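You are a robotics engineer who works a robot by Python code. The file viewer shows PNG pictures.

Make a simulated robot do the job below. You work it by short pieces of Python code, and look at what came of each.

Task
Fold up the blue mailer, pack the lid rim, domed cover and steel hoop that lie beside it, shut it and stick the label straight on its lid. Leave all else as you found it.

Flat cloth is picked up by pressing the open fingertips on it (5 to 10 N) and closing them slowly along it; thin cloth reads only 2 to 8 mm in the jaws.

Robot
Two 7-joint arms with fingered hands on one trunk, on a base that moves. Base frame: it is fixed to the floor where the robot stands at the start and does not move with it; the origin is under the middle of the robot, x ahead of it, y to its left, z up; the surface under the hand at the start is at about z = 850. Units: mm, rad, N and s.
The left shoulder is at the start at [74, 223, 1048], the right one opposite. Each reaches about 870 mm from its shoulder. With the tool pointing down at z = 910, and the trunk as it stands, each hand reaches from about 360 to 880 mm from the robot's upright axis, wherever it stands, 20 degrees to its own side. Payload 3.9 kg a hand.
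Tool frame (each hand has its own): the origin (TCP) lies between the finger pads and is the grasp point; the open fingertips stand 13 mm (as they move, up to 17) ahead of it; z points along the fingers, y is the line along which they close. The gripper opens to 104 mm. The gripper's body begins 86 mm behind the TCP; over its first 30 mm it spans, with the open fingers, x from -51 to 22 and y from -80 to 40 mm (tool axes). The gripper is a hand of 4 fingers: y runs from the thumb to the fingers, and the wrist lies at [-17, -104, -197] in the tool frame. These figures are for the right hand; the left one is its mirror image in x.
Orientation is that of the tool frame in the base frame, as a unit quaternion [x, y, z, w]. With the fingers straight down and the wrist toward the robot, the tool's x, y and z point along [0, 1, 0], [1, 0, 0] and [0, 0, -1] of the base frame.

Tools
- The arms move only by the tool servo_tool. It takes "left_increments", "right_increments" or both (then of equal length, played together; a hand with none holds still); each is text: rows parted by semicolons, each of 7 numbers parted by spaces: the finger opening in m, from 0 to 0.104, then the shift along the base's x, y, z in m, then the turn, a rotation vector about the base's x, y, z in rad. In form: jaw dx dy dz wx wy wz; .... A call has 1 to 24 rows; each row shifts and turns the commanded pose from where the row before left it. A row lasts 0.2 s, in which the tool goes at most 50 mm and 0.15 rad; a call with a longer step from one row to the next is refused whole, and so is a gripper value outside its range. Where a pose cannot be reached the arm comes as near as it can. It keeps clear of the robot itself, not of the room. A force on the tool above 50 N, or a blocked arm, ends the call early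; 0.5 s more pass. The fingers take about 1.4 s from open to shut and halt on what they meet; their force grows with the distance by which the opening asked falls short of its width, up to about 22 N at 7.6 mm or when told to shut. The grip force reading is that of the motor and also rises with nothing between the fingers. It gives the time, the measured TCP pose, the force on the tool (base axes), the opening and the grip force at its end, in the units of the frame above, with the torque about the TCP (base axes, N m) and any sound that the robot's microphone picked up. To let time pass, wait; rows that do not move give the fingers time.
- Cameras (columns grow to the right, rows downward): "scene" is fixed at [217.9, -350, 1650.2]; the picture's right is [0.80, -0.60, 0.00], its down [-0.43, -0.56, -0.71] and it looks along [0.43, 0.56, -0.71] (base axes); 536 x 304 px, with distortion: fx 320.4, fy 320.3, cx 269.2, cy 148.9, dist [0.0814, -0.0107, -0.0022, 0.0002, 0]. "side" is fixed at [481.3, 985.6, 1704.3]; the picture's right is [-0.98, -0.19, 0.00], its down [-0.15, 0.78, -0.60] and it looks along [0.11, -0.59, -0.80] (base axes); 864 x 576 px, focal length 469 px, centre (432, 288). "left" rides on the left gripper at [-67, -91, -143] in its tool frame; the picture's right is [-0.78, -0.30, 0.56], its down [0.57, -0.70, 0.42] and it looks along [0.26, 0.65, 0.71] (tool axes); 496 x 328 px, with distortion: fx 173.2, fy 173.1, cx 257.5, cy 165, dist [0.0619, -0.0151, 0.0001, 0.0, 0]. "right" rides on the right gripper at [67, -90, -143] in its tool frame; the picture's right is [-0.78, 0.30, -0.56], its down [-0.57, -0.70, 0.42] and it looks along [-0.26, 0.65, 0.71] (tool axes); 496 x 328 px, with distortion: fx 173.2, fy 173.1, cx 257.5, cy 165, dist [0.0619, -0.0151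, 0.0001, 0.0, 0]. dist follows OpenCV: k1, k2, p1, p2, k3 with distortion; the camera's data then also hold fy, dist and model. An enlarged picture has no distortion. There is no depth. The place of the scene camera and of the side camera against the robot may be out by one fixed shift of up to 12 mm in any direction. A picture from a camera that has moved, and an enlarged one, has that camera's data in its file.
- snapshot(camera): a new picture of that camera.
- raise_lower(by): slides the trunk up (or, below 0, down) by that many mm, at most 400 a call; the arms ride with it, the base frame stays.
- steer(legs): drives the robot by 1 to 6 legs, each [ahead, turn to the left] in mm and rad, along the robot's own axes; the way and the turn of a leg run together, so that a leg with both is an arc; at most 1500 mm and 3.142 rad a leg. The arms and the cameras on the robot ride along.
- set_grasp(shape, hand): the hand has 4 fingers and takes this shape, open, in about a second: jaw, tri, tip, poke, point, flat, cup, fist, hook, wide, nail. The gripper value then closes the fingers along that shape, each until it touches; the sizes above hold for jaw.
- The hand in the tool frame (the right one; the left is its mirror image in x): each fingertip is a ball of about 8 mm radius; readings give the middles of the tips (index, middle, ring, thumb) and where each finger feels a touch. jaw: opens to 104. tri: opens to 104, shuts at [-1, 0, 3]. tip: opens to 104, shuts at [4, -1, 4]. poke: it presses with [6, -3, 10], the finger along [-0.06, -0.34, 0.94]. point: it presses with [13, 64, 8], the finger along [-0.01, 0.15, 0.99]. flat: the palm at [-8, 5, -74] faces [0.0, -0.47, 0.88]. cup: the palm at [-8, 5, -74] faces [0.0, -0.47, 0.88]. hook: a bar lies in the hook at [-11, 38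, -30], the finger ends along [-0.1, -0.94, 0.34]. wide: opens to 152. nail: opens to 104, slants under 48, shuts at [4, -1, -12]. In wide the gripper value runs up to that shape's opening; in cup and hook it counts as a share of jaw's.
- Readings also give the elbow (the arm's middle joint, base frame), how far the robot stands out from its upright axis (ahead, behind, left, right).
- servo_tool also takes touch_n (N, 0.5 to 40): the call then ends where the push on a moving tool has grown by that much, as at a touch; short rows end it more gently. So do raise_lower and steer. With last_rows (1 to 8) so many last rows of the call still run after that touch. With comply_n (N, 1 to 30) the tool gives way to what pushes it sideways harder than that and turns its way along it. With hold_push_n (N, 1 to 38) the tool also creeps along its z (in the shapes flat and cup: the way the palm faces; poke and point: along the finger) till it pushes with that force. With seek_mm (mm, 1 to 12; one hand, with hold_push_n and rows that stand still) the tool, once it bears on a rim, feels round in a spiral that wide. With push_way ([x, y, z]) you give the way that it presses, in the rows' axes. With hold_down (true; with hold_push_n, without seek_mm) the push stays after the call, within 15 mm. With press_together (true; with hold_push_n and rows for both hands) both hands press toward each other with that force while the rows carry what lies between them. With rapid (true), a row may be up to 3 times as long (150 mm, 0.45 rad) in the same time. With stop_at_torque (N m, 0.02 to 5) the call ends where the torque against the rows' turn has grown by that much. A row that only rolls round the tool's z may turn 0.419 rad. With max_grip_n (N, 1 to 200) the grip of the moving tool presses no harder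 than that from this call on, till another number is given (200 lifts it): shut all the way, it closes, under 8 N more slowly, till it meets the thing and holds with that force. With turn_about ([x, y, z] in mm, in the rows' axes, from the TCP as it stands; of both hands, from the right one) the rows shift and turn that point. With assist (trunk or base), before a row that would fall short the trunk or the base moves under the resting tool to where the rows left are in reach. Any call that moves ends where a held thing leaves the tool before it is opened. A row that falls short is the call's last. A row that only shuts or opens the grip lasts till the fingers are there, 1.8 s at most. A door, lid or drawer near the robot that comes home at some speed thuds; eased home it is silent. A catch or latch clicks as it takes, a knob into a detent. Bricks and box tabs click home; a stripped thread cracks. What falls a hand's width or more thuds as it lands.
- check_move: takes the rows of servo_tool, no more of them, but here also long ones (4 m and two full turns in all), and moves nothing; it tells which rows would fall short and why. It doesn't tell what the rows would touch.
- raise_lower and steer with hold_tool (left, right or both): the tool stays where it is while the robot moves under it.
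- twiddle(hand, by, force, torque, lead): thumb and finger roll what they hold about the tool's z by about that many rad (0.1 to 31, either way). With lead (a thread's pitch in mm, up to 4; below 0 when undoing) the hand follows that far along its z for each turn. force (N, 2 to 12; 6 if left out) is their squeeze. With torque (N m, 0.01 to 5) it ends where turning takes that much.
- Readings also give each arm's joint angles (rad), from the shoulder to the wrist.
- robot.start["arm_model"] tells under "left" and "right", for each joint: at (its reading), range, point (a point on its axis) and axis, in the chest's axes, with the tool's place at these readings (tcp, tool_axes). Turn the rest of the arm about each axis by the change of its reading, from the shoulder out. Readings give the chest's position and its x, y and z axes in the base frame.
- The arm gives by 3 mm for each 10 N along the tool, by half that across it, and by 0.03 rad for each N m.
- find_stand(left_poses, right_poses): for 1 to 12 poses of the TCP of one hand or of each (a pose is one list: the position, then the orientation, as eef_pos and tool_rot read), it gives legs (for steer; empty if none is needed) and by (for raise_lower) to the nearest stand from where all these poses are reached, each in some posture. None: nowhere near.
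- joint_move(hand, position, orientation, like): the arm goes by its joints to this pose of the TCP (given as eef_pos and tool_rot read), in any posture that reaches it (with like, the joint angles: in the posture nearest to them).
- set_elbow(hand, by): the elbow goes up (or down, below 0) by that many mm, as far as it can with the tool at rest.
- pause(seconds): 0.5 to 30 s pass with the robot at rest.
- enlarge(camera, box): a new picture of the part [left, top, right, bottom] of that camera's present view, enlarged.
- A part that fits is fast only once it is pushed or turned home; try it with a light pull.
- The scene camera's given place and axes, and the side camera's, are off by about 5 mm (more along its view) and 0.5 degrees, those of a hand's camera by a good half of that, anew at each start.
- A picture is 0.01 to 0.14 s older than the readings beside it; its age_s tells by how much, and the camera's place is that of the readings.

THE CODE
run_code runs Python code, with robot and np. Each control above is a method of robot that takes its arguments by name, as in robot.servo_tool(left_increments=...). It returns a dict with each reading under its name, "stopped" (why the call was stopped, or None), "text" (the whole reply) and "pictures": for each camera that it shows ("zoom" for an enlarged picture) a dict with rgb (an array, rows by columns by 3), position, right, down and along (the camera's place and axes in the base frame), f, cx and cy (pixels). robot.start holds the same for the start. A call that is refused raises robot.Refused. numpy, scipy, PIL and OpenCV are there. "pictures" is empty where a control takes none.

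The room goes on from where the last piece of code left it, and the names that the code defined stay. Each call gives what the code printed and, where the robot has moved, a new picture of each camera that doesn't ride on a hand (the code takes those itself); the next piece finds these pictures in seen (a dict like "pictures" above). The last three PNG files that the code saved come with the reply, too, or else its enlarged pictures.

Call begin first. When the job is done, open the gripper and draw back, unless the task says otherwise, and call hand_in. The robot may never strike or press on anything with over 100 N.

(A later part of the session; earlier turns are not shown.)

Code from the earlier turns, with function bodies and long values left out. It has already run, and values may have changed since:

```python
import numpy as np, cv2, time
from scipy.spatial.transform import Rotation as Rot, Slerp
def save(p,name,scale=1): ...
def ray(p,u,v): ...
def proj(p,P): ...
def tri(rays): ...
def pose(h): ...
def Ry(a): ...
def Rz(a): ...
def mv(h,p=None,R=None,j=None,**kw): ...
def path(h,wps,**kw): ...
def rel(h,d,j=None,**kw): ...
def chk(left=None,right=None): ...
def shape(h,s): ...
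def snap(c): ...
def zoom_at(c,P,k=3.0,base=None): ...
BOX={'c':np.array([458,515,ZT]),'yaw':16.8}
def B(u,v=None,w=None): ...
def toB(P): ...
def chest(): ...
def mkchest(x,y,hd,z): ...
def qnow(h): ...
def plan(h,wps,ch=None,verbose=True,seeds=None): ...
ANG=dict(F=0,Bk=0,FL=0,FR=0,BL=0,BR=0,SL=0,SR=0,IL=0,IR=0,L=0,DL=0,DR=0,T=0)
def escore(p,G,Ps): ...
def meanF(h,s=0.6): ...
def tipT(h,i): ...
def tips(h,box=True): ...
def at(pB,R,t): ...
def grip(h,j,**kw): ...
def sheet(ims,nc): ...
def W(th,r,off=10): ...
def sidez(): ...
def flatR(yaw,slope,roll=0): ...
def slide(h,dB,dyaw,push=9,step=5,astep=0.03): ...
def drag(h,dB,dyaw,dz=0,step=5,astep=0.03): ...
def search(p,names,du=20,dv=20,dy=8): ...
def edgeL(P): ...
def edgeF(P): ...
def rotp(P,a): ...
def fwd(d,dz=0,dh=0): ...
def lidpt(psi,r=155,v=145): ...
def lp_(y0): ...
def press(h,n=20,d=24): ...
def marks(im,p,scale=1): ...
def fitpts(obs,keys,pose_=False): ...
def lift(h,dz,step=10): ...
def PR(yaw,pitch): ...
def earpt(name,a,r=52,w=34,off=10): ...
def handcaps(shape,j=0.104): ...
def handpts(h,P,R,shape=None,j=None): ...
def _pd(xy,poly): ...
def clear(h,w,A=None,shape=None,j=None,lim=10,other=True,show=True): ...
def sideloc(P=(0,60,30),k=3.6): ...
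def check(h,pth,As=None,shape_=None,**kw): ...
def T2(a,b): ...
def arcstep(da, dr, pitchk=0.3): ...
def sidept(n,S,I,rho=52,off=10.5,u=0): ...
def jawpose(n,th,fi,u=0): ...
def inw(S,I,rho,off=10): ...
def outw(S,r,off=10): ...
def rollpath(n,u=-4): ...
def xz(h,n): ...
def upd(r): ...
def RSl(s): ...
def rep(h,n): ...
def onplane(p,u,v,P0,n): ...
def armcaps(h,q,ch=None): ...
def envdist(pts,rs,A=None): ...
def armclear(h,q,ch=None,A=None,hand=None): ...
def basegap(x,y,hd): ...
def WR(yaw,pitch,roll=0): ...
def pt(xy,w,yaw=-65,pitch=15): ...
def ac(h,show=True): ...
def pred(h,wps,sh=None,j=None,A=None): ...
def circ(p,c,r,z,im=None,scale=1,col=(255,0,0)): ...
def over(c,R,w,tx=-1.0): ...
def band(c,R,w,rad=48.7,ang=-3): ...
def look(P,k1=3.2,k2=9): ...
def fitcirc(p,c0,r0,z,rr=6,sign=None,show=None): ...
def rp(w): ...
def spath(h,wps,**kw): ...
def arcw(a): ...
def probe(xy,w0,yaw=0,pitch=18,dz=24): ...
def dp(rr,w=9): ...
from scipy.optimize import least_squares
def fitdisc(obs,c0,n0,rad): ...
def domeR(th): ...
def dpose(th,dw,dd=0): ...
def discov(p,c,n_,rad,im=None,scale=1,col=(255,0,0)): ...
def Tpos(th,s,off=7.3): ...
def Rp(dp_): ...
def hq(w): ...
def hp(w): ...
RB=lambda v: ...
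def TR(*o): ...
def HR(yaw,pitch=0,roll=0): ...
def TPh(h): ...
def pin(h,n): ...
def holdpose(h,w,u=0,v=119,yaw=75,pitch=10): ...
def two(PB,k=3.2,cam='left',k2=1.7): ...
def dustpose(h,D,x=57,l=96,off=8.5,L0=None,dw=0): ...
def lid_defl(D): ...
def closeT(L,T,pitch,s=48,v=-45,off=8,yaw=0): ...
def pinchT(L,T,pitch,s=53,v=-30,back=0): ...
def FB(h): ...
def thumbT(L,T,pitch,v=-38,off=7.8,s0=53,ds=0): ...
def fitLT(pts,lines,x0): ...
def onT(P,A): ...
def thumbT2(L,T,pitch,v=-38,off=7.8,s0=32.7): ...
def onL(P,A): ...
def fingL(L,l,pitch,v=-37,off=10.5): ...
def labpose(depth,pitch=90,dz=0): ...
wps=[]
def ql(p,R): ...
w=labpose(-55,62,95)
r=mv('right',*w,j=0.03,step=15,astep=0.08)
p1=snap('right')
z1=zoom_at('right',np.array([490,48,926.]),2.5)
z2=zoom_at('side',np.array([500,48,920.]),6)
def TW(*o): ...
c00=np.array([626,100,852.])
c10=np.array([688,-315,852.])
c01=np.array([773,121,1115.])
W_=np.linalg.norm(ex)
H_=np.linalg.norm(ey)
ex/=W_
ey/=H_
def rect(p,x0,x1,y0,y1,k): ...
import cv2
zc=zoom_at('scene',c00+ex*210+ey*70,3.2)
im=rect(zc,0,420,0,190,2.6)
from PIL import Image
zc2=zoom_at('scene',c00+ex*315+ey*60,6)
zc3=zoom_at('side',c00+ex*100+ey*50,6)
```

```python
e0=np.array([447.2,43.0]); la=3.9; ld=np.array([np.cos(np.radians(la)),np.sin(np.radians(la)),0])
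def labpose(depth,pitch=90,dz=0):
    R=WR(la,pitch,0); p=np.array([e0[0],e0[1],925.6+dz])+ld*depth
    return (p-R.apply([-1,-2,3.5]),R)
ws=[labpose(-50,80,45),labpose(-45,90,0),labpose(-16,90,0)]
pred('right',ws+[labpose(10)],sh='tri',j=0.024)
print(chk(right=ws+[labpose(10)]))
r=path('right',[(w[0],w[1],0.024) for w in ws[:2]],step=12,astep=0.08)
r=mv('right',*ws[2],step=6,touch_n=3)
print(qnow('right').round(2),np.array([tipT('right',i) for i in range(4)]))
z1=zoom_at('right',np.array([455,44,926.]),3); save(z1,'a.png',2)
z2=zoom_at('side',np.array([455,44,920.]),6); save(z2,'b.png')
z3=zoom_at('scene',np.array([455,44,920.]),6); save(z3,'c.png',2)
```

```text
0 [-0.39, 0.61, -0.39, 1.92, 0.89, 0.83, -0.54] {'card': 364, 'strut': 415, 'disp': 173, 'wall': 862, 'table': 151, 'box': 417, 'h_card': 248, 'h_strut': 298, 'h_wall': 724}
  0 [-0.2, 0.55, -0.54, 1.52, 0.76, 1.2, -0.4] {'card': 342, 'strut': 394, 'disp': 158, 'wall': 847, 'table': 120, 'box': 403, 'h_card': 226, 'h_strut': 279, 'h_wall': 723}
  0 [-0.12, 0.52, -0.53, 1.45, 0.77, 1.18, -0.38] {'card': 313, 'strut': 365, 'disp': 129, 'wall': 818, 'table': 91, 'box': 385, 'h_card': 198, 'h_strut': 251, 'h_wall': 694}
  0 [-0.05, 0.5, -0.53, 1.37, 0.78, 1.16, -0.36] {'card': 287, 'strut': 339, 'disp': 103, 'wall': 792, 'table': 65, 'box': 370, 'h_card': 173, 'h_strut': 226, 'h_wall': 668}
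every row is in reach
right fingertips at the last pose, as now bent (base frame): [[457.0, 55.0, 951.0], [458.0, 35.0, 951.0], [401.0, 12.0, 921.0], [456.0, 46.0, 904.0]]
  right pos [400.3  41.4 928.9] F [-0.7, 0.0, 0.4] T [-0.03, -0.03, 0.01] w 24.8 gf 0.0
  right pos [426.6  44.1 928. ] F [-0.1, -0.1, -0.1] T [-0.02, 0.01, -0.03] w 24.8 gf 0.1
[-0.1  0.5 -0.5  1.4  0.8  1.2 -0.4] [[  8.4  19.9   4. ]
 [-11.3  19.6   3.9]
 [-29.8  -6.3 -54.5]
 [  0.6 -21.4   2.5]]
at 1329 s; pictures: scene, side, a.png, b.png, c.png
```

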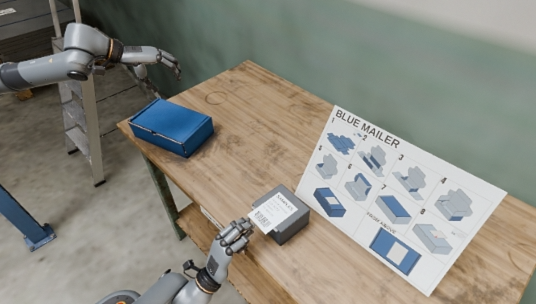

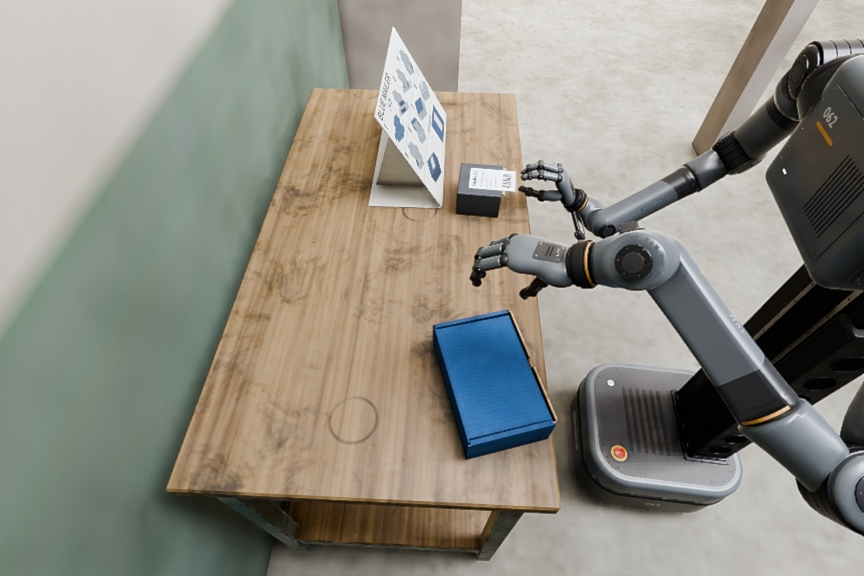

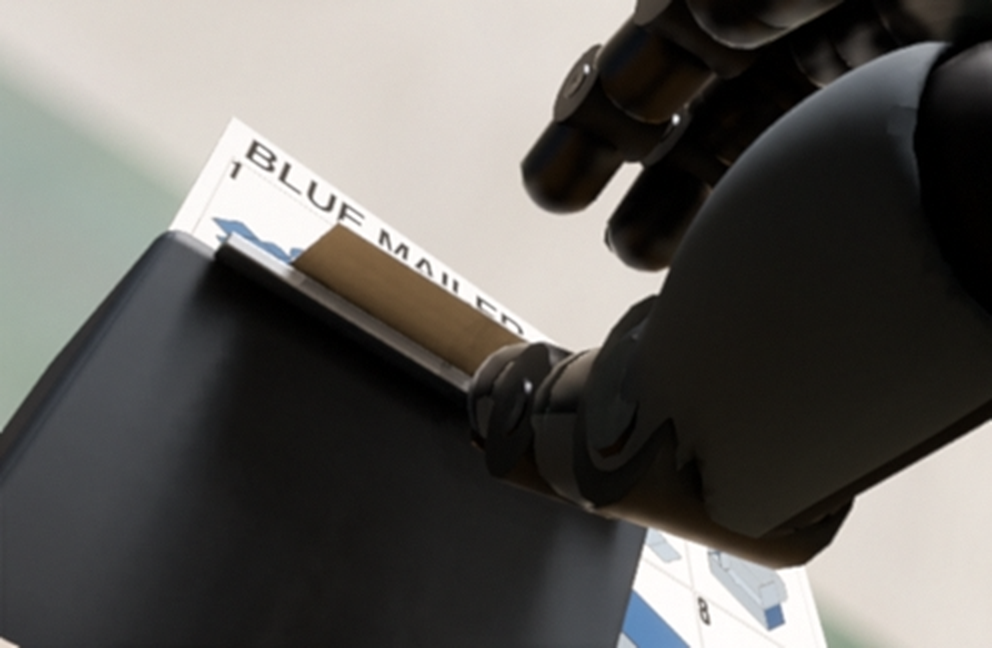

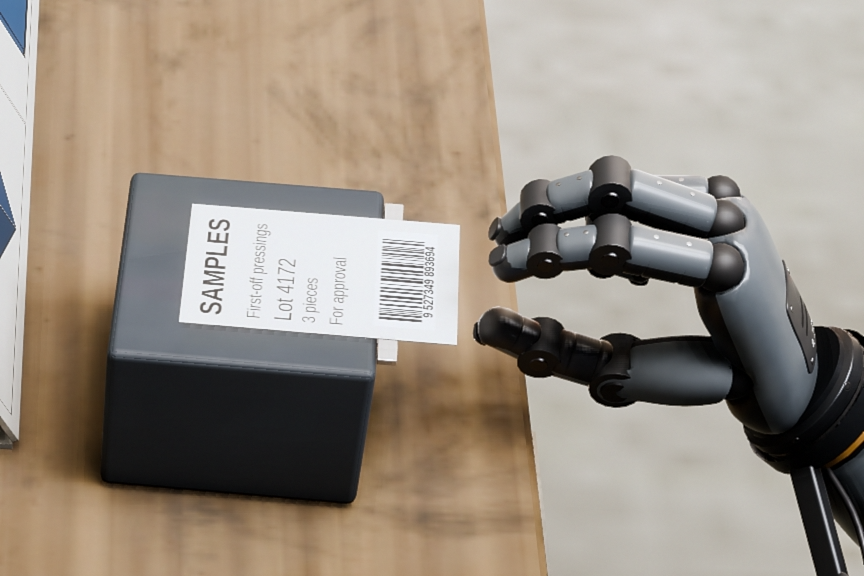

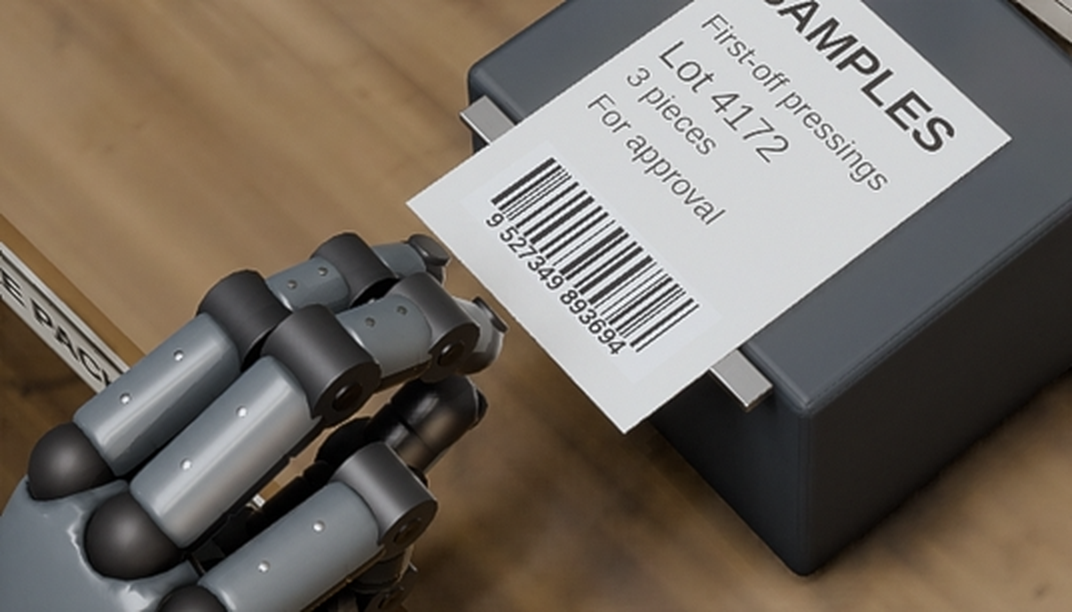

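```python
print(TW((z1,2,337,223),(z2,1,457,345)),TW((z1,2,337,223),(z3,2,406,202)),TW((z2,1,457,345),(z3,2,406,202)))
print(TW((z2,1,460,224),(z3,2,626,433)))
r=mv('right',*labpose(11),step=3,touch_n=2); print(r.get('right_touch'),pose('right')[0])
r=grip('right',0.010); r=grip('right',0.0)
print(r.get('right_touch'),meanF('right',0.5),np.array([tipT('right',i) for i in range(4)]),r.get('heard'))
z1=zoom_at('right',np.array([455,44,926.]),3); save(z1,'a.png',2)
z2=zoom_at('side',np.array([470,44,920.]),6); save(z2,'b.png')
z3=zoom_at('scene',np.array([480,44,920.]),6); save(z3,'c.png',2)
```

```text
(array([444.7,  80.4, 924. ]), array([0.3, 0.3])) (array([445.8,  81.8, 925.1]), array([1.5, 1.5])) (array([445. ,  82.7, 926.5]), array([0.3, 0.3]))
(array([449.9,   6.8, 926.8]), array([0.4, 0.4]))
  right pos [454.1  41.9 926.6] F [-0.4, -0.9, 0.8] T [-0.03, -0.02, -0.04] w 24.8 gf 0.0
None [454.1  41.9 926.6]
[[6.6, 0.8, 4.7], [-11.3, 0.3, 3.1], None, [-0.5, 0.1, 2.1]] (array([-0.1, -0.2,  0.6]), [[7.4, 0.6, 4.0], [-11.0, -0.1, 2.8], None, [-0.3, -0.5, 2.7]]) [[  6.9   6.1   3.9]
 [-11.1   5.    3.1]
 [-29.6  -6.9 -60.6]
 [  0.1  -5.1   2.2]] None
at 1334 s; pictures: scene, side, a.png, b.png, c.png
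```

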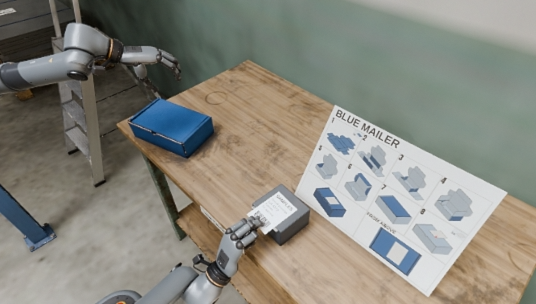

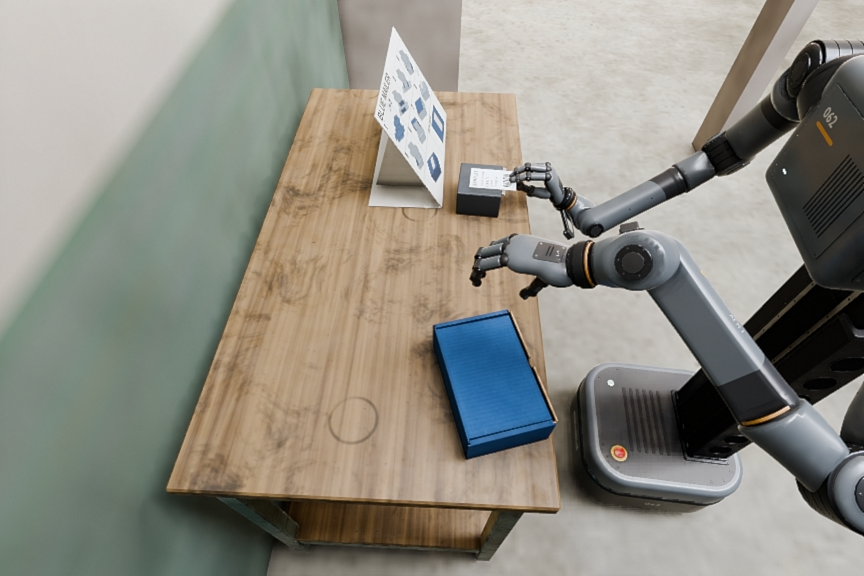

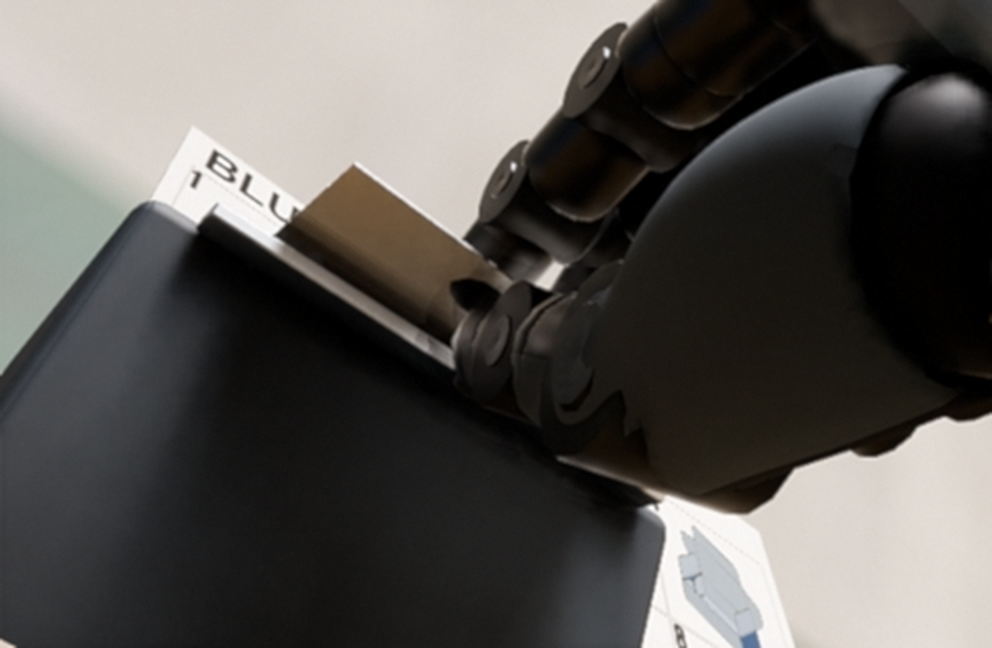

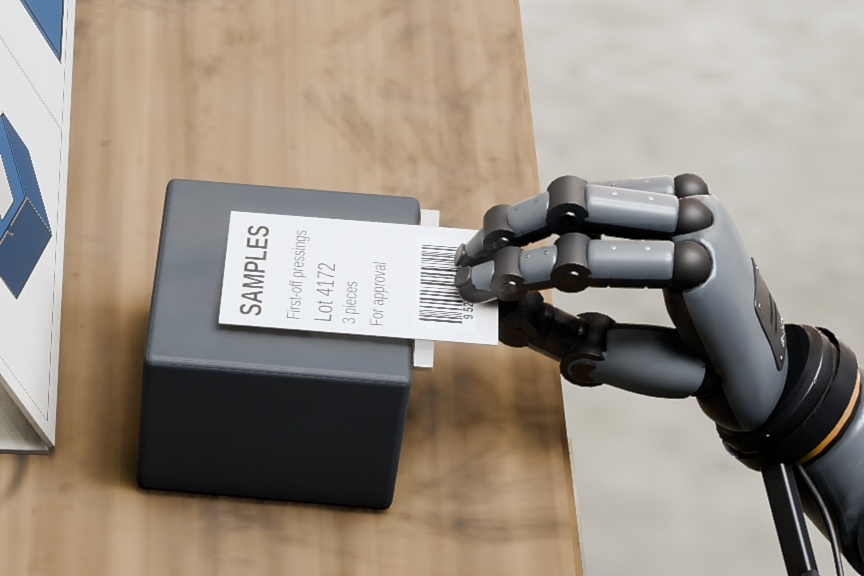

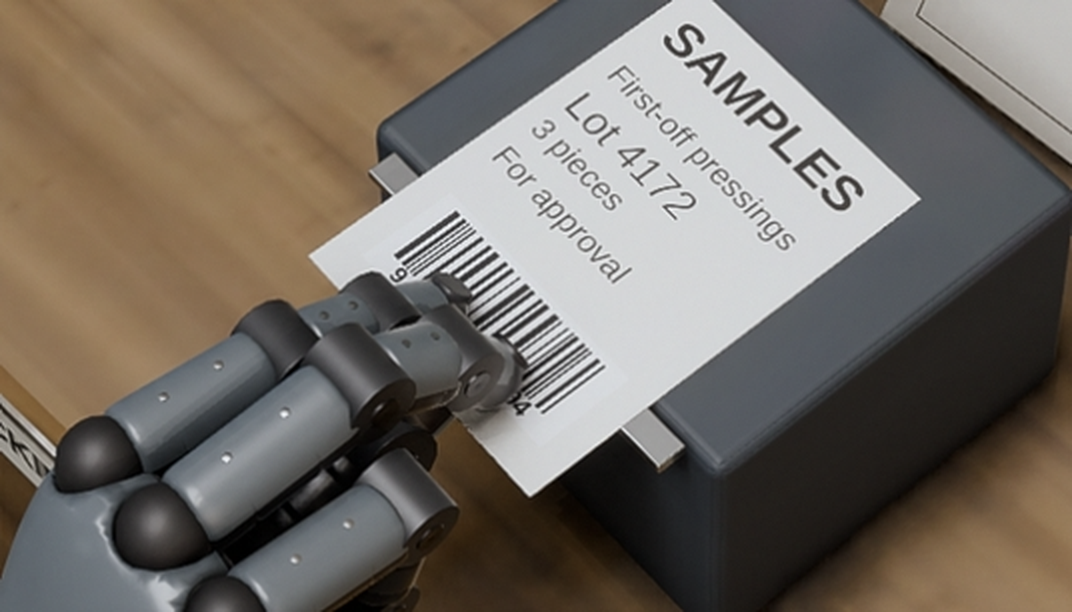

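```python
for d_ in ([-2,0,1.5],[-4,0,2.5],[-8,0,5],[-12,0,8]):
    r=rel('right',Rz(la).apply(d_),step=2,quiet=True); f=meanF('right',0.5); print(f,r.get('stopped'),r.get('heard'))
    if np.linalg.norm(f[0])>5: break
z1=zoom_at('right',pose('right')[0]+[30,0,0],2.5); save(z1,'a.png',2)
z2=zoom_at('side',np.array([470,44,930.]),6); save(z2,'b.png')
z3=zoom_at('scene',np.array([480,44,930.]),5); save(z3,'c.png',2)
```

```text
(array([0.1, 0.1, 0.2]), [[6.8, 1.4, 3.2], [-11.4, 0.4, 3.4], None, [0.8, -0.7, 2.6]]) None None
(array([ 0. ,  0.2, -0.1]), [[7.9, 1.7, 2.6], [-11.0, 0.0, 3.5], None, [-0.3, -0.1, 2.3]]) None None
(array([-0.1,  0.2, -0.1]), [[7.8, 0.8, 2.3], [-11.1, -0.1, 2.5], None, [-0.3, 0.2, 2.0]]) None None
(array([-0.3,  0.1, -0. ]), [[8.3, 1.3, 3.6], [-11.6, 0.3, 2.3], None, [-1.0, 0.0, 2.2]]) None None
at 1341 s; pictures: scene, side, a.png, b.png, c.png
```

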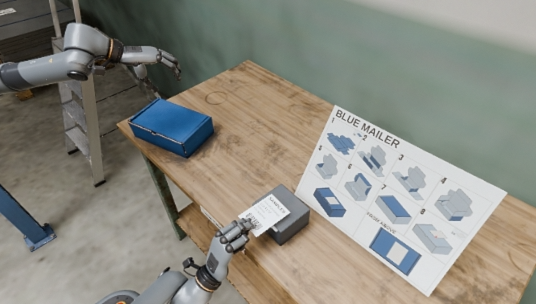

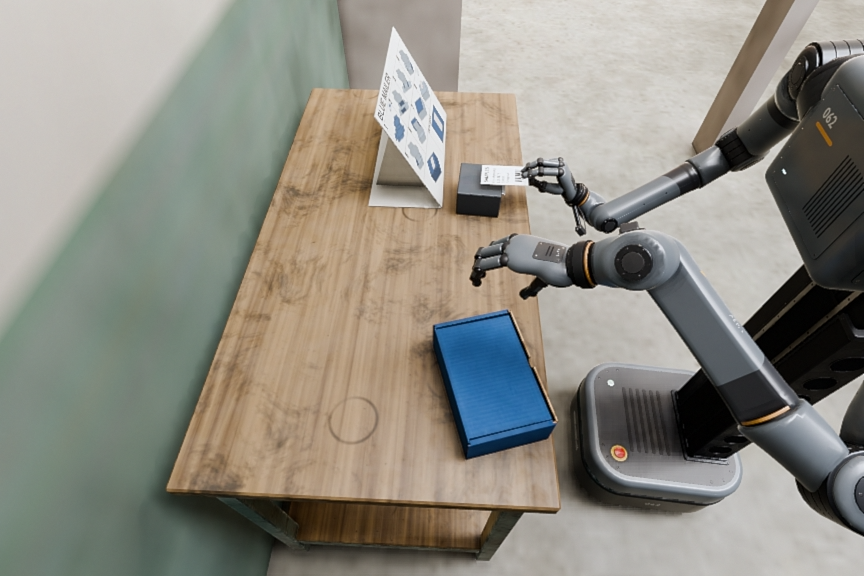

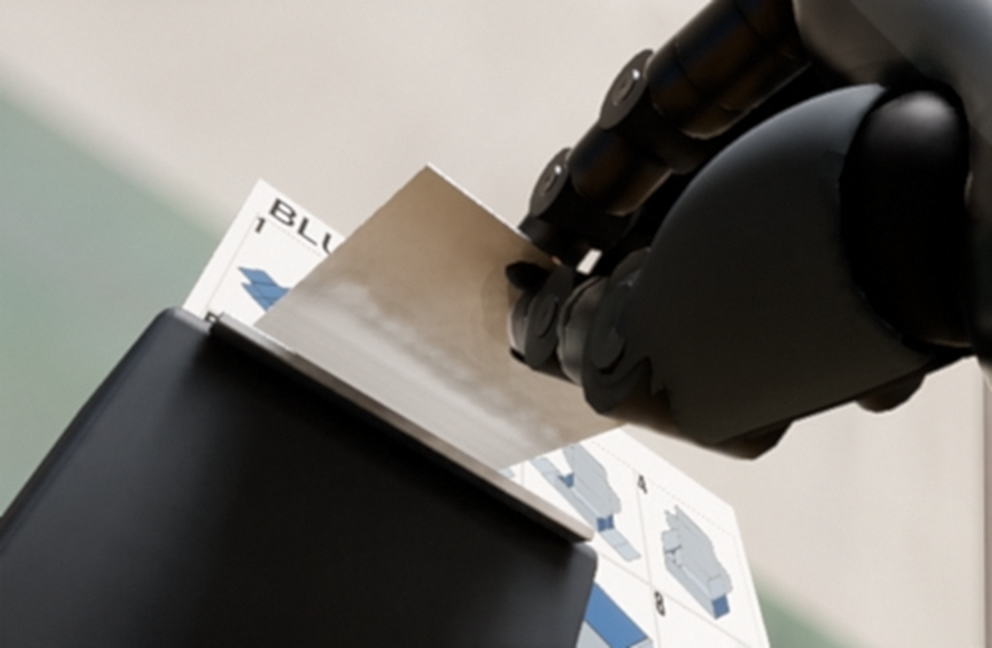

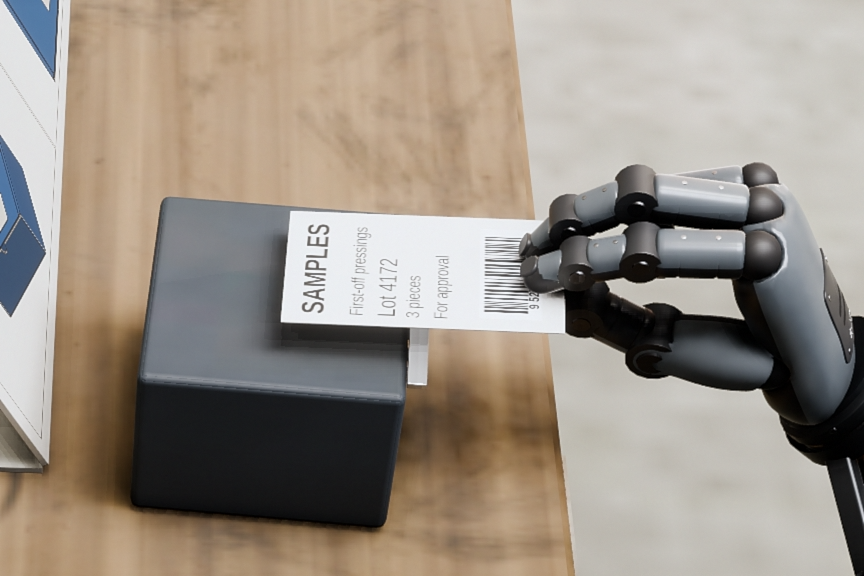

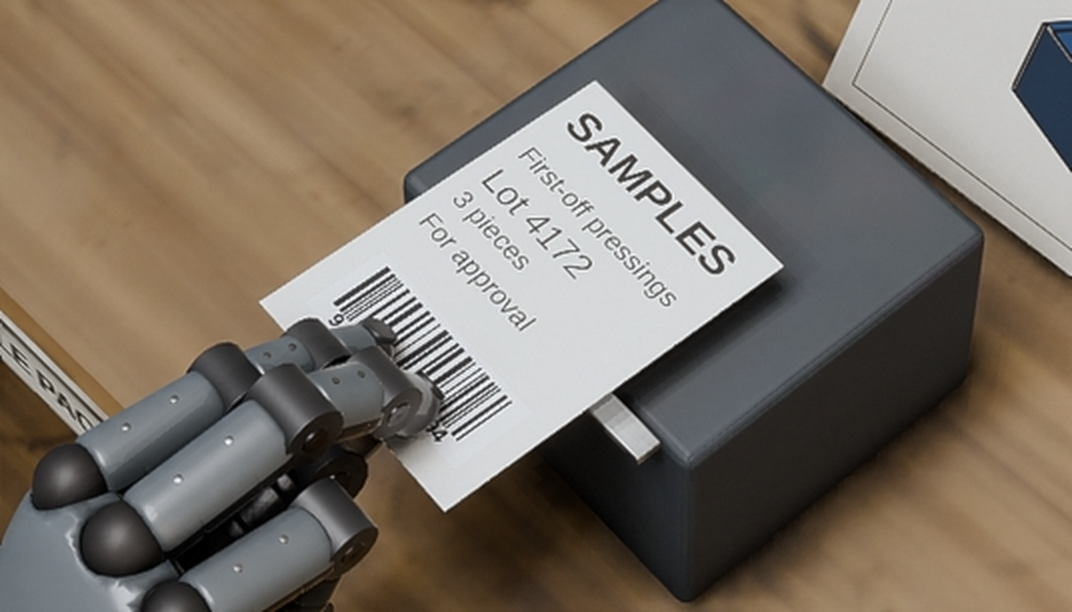

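```python
r=rel('right',[-10,0,70],step=8)
P,R=pose('right'); C=P+R.apply([0,0,50])
z1=zoom_at('right',C,2.2); save(z1,'a.png',2)
z2=zoom_at('side',C,6); save(z2,'b.png')
z3=zoom_at('scene',C,5); save(z3,'c.png',2)
PL=(P,R)
```

```text
right pos [ 418.6   40.4 1013.6] F [-0.1, -0.8, 0.9] T [0.03, 0.0, 0.01] w 0.0 gf 22.1
at 1343 s; pictures: scene, side, a.png, b.png, c.png
```

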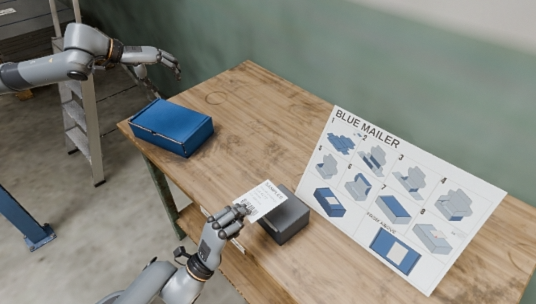

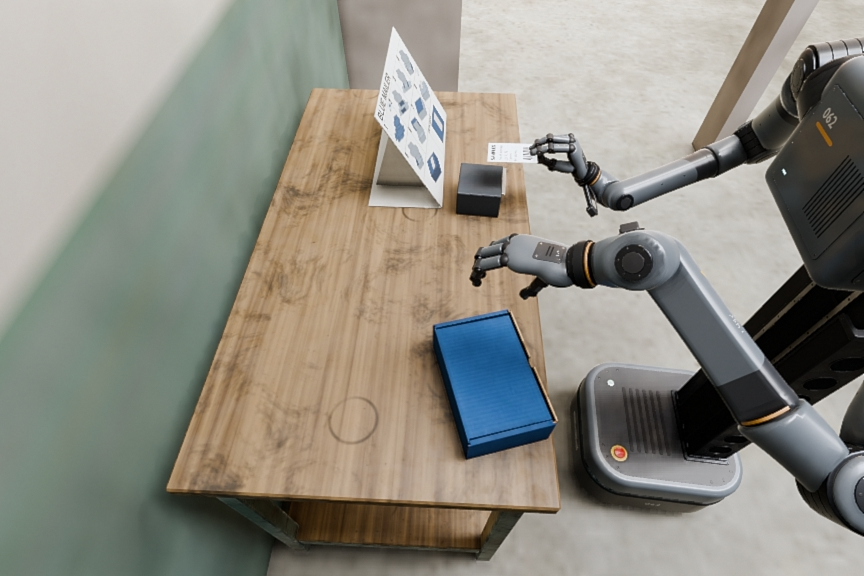

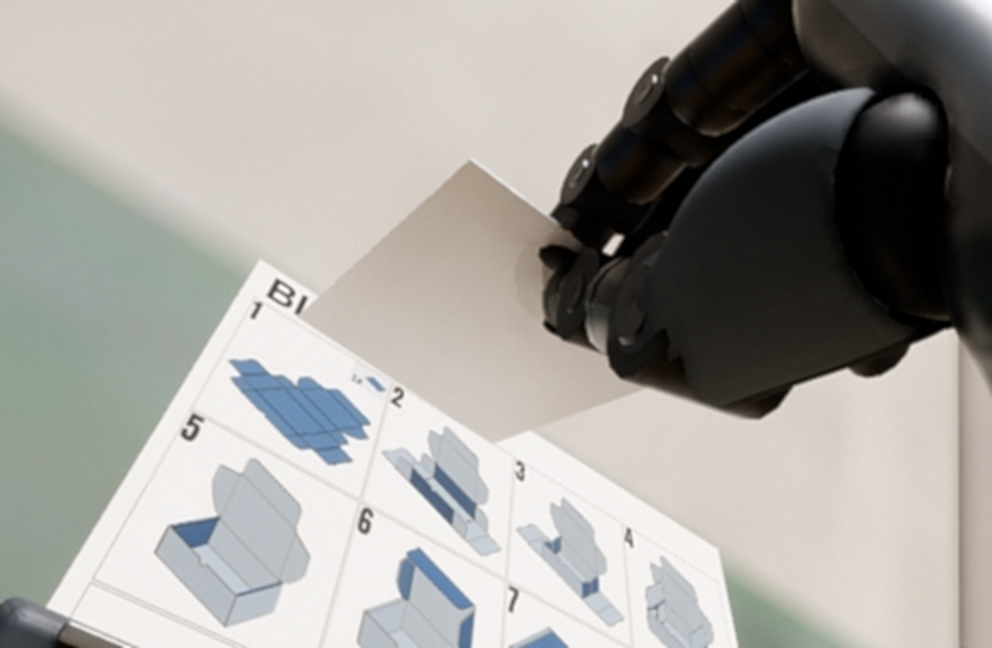

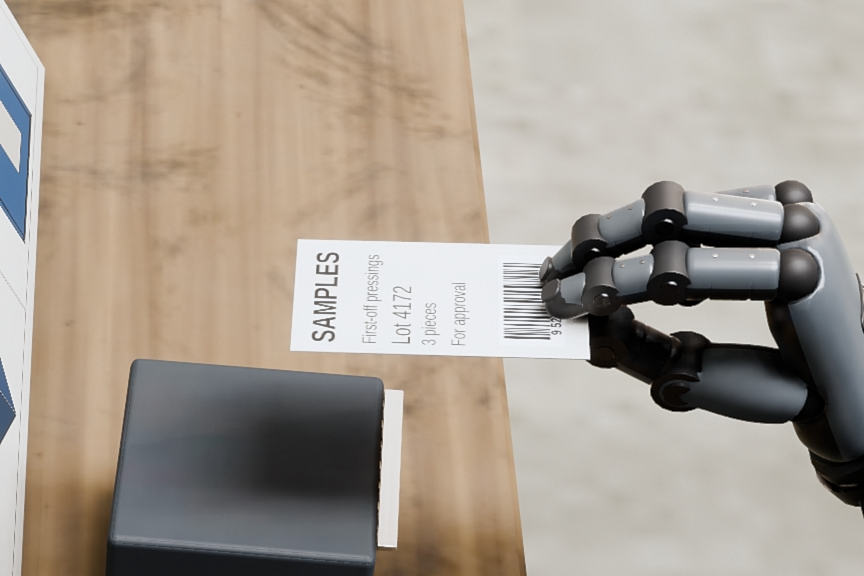

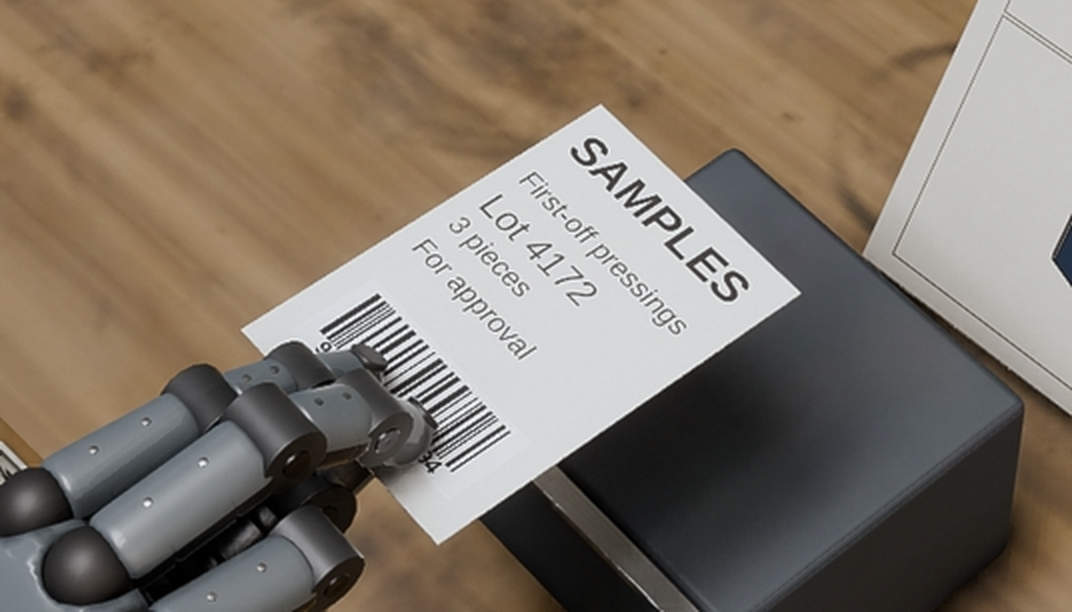

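```python
LC={'nl':[-57,38,0],'nr':[-57,-38,0],'fl':[57,38,0],'fr':[57,-38,0]}
def fitlab(obs,P0,R0_,show=True):
    "obs (pic,scale,u,v,corner); label frame x toward text top, y left, z up"
    def f(x):
        Rr=Rot.from_rotvec(x[3:])*R0_
        return np.concatenate([(proj(p,P0+x[:3]+Rr.apply(LC[k]))[0]+.5)*s-.5-[u,v] for p,s,u,v,k in obs])
    s=least_squares(f,np.zeros(6),x_scale=[1,1,1,.02,.02,.02]); 
    Pp=P0+s.x[:3]; Rr=Rot.from_rotvec(s.x[3:])*R0_
    if show: print('res',f(s.x).round(1))
    return Pp,Rr
def rep(Pp,Rr):
    print('centre',Pp.round(1),'yaw,pitch,roll',Rr.as_euler('ZYX',degrees=True).round(2))
obs=[(z1,2,471,159,'nl'),(z1,2,303,312,'fl'),(z1,2,492,443,'fr'),
     (z2,1,591,360,'nl'),(z2,1,290,350.5,'fl'),(z2,1,298,239,'fr'),
     (z3,2,241,330,'nl'),(z3,2,439,545,'nr'),(z3,2,601,104,'fl'),(z3,2,801,293,'fr')]
Pp,Rr=fitlab(obs,C,Rz(4)); rep(Pp,Rr)
for sub in ('side+scene',obs[3:]),('hand+side',obs[:6]),('hand+scene',obs[:3]+obs[6:]):
    a,b=fitlab(sub[1],C,Rz(4),show=False); print(sub[0],end=' '); rep(a,b)
P,R=PL; LT=(R.inv().apply(Pp-P),R.inv()*Rr); print('in tool',LT[0].round(1),LT[1].as_matrix().round(3))
print({k:(LT[0]+LT[1].apply(v)).round(1).tolist() for k,v in LC.items()})
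```

```text
res [-2.1 -3.9 -5.1  0.8  0.3 -2.4  0.3 -0.7  2.4 -1.1  1.  -0.7  0.5  0.9  1.6  3.3  1.  -0.6  3.3  1.2]
centre [ 466.5   47.1 1012.4] yaw,pitch,roll [4.3 2.9 3.1]
side+scene centre [ 466.5   47.7 1012.3] yaw,pitch,roll [4.2 3.2 2.7]
hand+side centre [ 466.7   46.5 1011.8] yaw,pitch,roll [4.4 2.4 4. ]
hand+scene centre [ 466.3   47.  1012.5] yaw,pitch,roll [4.3 2.9 3.1]
in tool [ 3.3 -1.4 48.2] [[ 0.   1.  -0.1]
 [-0.1  0.1  1. ]
 [ 1.  -0.   0.1]]
{'nl': [41.0, 3.9, -8.8], 'nr': [-34.9, -0.5, -8.6], 'fl': [41.6, -2.3, 105.0], 'fr': [-34.3, -6.7, 105.2]}
at 1343 s; pictures: none, as the robot has not moved
```

```python
def lidw(u): return 78.3-(76.2-u)*np.tan(np.radians(ANG['L']-90))
UF,VC=56.5,-19.5
def labB(th,h=0,du=0,dv=0,dyaw=0):
    Rl=Rz(BOX['yaw']+dyaw)*Ry(th)      # far end down
    far=B([UF+du,VC+dv,lidw(UF)+h+0.3]); return far-Rl.apply([57,0,0]),Rl
def handfor(Pl,Rl):
    Rh=Rl*LT[1].inv(); return Pl-Rh.apply(LT[0]),Rh
print(Ry(10).apply([1,0,0]))
ANG['T']=88
for th in (18,22,25,28):
    w=handfor(*labB(th)); print(th,toB(w[0]).round(0),end=' '); clear('right',w,shape='tri',j=0.0,lim=25,other=False); print('   open',end=' '); clear('right',w,shape='tri',j=0.02,lim=25,other=False)
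seed=[qnow('right')]
for fw,hd_ in ((0,28),(30,28),(30,35),(50,30)):
    x,y=-132.4+fw*np.cos(np.radians(hd_)),297.7+fw*np.sin(np.radians(hd_))
    ch=mkchest(x,y,hd_,1279); print(fw,hd_,round(basegap(x,y,hd_)))
    plan('right',[handfor(*labB(10,70)),handfor(*labB(25,0)),at([-70,-19.5,100],HR(0,48),np.zeros(3)),at([-120,-19.5,110],HR(0,48),np.zeros(3))],ch,seeds=seed)
    plan('left',[at([50,-19.5,130],HR(-75,8),TPh('left')),at([50,-19.5,84],HR(-75,8),TPh('left'))],ch)
```

```text
[ 1.   0.  -0.2]
18 [-44. -23. 110.]      F/thumb:8 L/thumb:14 T/thumb:14 L/thumb_tip:16 F/thumb_tip:17 T/thumb_tip:18
   open      F/thumb:1 L/thumb:6 T/thumb:6 L/thumb_tip:7 T/thumb_tip:8 F/thumb_tip:9
22 [-41. -23. 117.]      F/thumb:16 L/thumb:23 T/thumb:23 L/thumb_tip:24 F/thumb_tip:25
   open      F/thumb:10 L/thumb:14 F/thumb_tip:15 L/thumb_tip:15 T/thumb:15 T/thumb_tip:17
25 [-39. -23. 122.]      F/thumb:23
   open      F/thumb:17 F/thumb_tip:21 L/thumb_tip:21 L/thumb:21 T/thumb:22 T/thumb_tip:23
28 [-37. -23. 127.]      clear
   open      F/thumb:25
0 28 248
  right err 0 margin 0.33 jump 0.48 q0 [0.0, 0.1, -0.65, 1.7, 0.96, 0.79, -1.16] q1 [-0.16, 0.22, -0.63, 2.13, 2.12, 0.79, -2.11] elbow [-542. -242.  139.] [-589. -280.  142.]
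  left err 0 margin 0.68 jump 0.16 q0 [1.07, 0.36, -0.66, 0.9, 1.5, -1.16, -0.96] q1 [1.07, 0.28, -0.66, 0.73, 1.51, -1.11, -1.08] elbow [-312.  260.  325.] [-312.  239.  320.]
30 28 219
  right err 0 margin 0.31 jump 0.46 q0 [-0.09, 0.12, -0.68, 1.78, 0.92, 0.79, -1.17] q1 [-0.27, 0.22, -0.66, 2.2, 2.05, 0.77, -2.1] elbow [-539. -246.  138.] [-592. -278.  147.]
  left err 0 margin 0.80 jump 0.11 q0 [0.95, 0.44, -0.67, 1.17, 1.46, -1.15, -0.83] q1 [0.93, 0.39, -0.69, 1.06, 1.46, -1.09, -0.92] elbow [-303.  294.  302.] [-305.  282.  291.]
30 35 210
  right err 0 margin 0.23 jump 0.46 q0 [-0.18, 0.16, -0.59, 1.87, 0.92, 0.81, -1.18] q1 [-0.37, 0.24, -0.57, 2.28, 2.01, 0.78, -2.06] elbow [-536. -249.  141.] [-590. -280.  155.]
  left err 0 margin 0.58 jump 0.16 q0 [1.12, 0.25, -0.75, 0.91, 1.52, -1.13, -0.93] q1 [1.11, 0.18, -0.76, 0.75, 1.53, -1.09, -1.06] elbow [-310.  270.  327.] [-309.  250.  321.]
50 30 198
  right err 0 margin 0.24 jump 0.48 q0 [-0.17, 0.14, -0.68, 1.86, 0.9, 0.8, -1.18] q1 [-0.37, 0.22, -0.66, 2.27, 1.98, 0.76, -2.08] elbow [-536. -250.  140.] [-594. -276.  154.]
  left err 0 margin 0.80 jump 0.10 q0 [0.93, 0.44, -0.71, 1.25, 1.44, -1.14, -0.78] q1 [0.91, 0.4, -0.73, 1.15, 1.44, -1.08, -0.86] elbow [-297.  308.  296.] [-300.  297.  284.]
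at 1343 s; pictures: none, as the robot has not moved
```

```python
shape('left','point')
r=robot.steer(legs=[[0,np.radians(24)],[20,0]]); upd(r); print(r.get('stopped'),chest()[0],pose('right')[0],toB(pose('right')[0]),toB(pose('left')[0]))
ws=[handfor(*labB(8,85,dv=-60)),handfor(*labB(15,55)),handfor(*labB(22,30))]
pred('right',ws,sh='tri',j=0); print(chk(right=ws))
for w in ws: clear('right',w,shape='tri',j=0,lim=30)
```

```text
None [-115.7  307.  1279.1] [ 491.7  296.9 1014.4] [ -82.3 -273.7  163.7] [-40.9 194.3 258.9]
  0 [-0.11, 0.21, -0.59, 1.84, 0.89, 0.75, -1.05] {'card': 408, 'strut': 502, 'disp': 283, 'wall': 734, 'table': 81, 'box': 87, 'h_card': 411, 'h_strut': 505, 'h_wall': 614}
  0 [-0.08, 0.09, -0.65, 1.82, 1.06, 0.7, -1.28] {'card': 464, 'strut': 559, 'disp': 320, 'wall': 754, 'table': 98, 'box': 91, 'h_card': 467, 'h_strut': 562, 'h_wall': 628}
  0 [-0.12, 0.05, -0.59, 1.88, 1.25, 0.57, -1.47] {'card': 466, 'strut': 560, 'disp': 329, 'wall': 753, 'table': 104, 'box': 93, 'h_card': 469, 'h_strut': 564, 'h_wall': 623}
every row is in reach
right fingertips at the last pose, as now bent (base frame): [[427.0, 550.0, 1000.0], [434.0, 534.0, 1000.0], [381.0, 488.0, 1015.0], [426.0, 541.0, 990.0]]
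     clear
     clear
     clear
at 1347 s; pictures: scene, side
```

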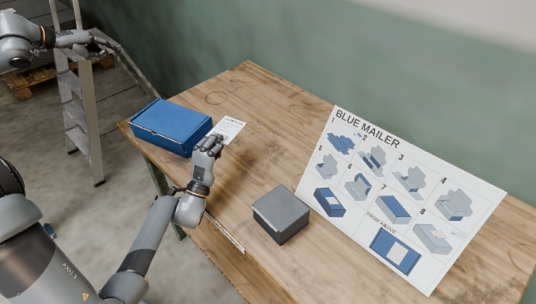

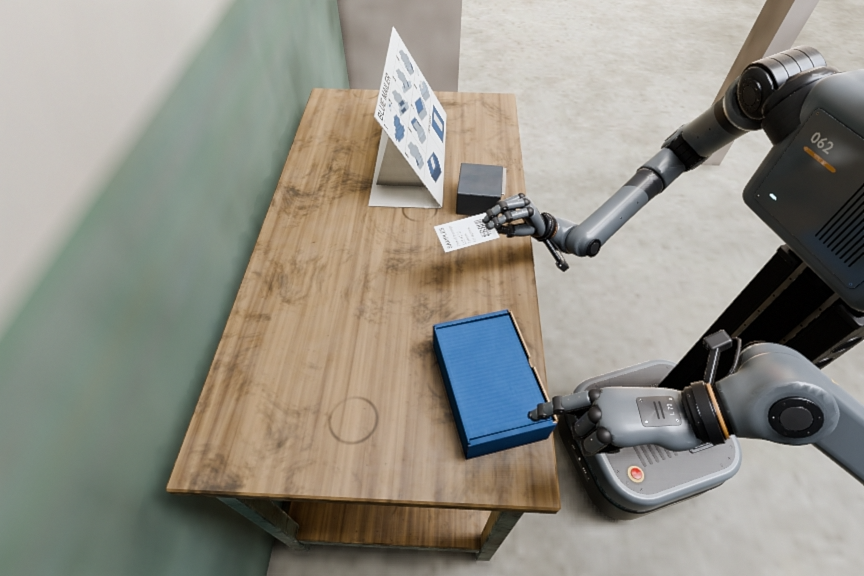

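```python
wl=at([70,190,170],HR(-70,8),TPh('left'))
clear('left',wl); r=mv('left',*wl,step=20,astep=0.1)
za=zoom_at('side',B([0,0,76]),4.2); save(za,'a.png')
zb=zoom_at('scene',B([0,0,76]),5); save(zb,'b.png',2)
zc=zoom_at('left',B([0,0,76]),2.0); save(zc,'c.png',2)
```

```text
clear
  left pos [ 404.   833.9 1013.8] F [0.1, -0.3, 0.5] T [0.02, -0.02, -0.04] w 0.1 gf 0.1
at 1350 s; pictures: scene, side, a.png, b.png, c.png
```

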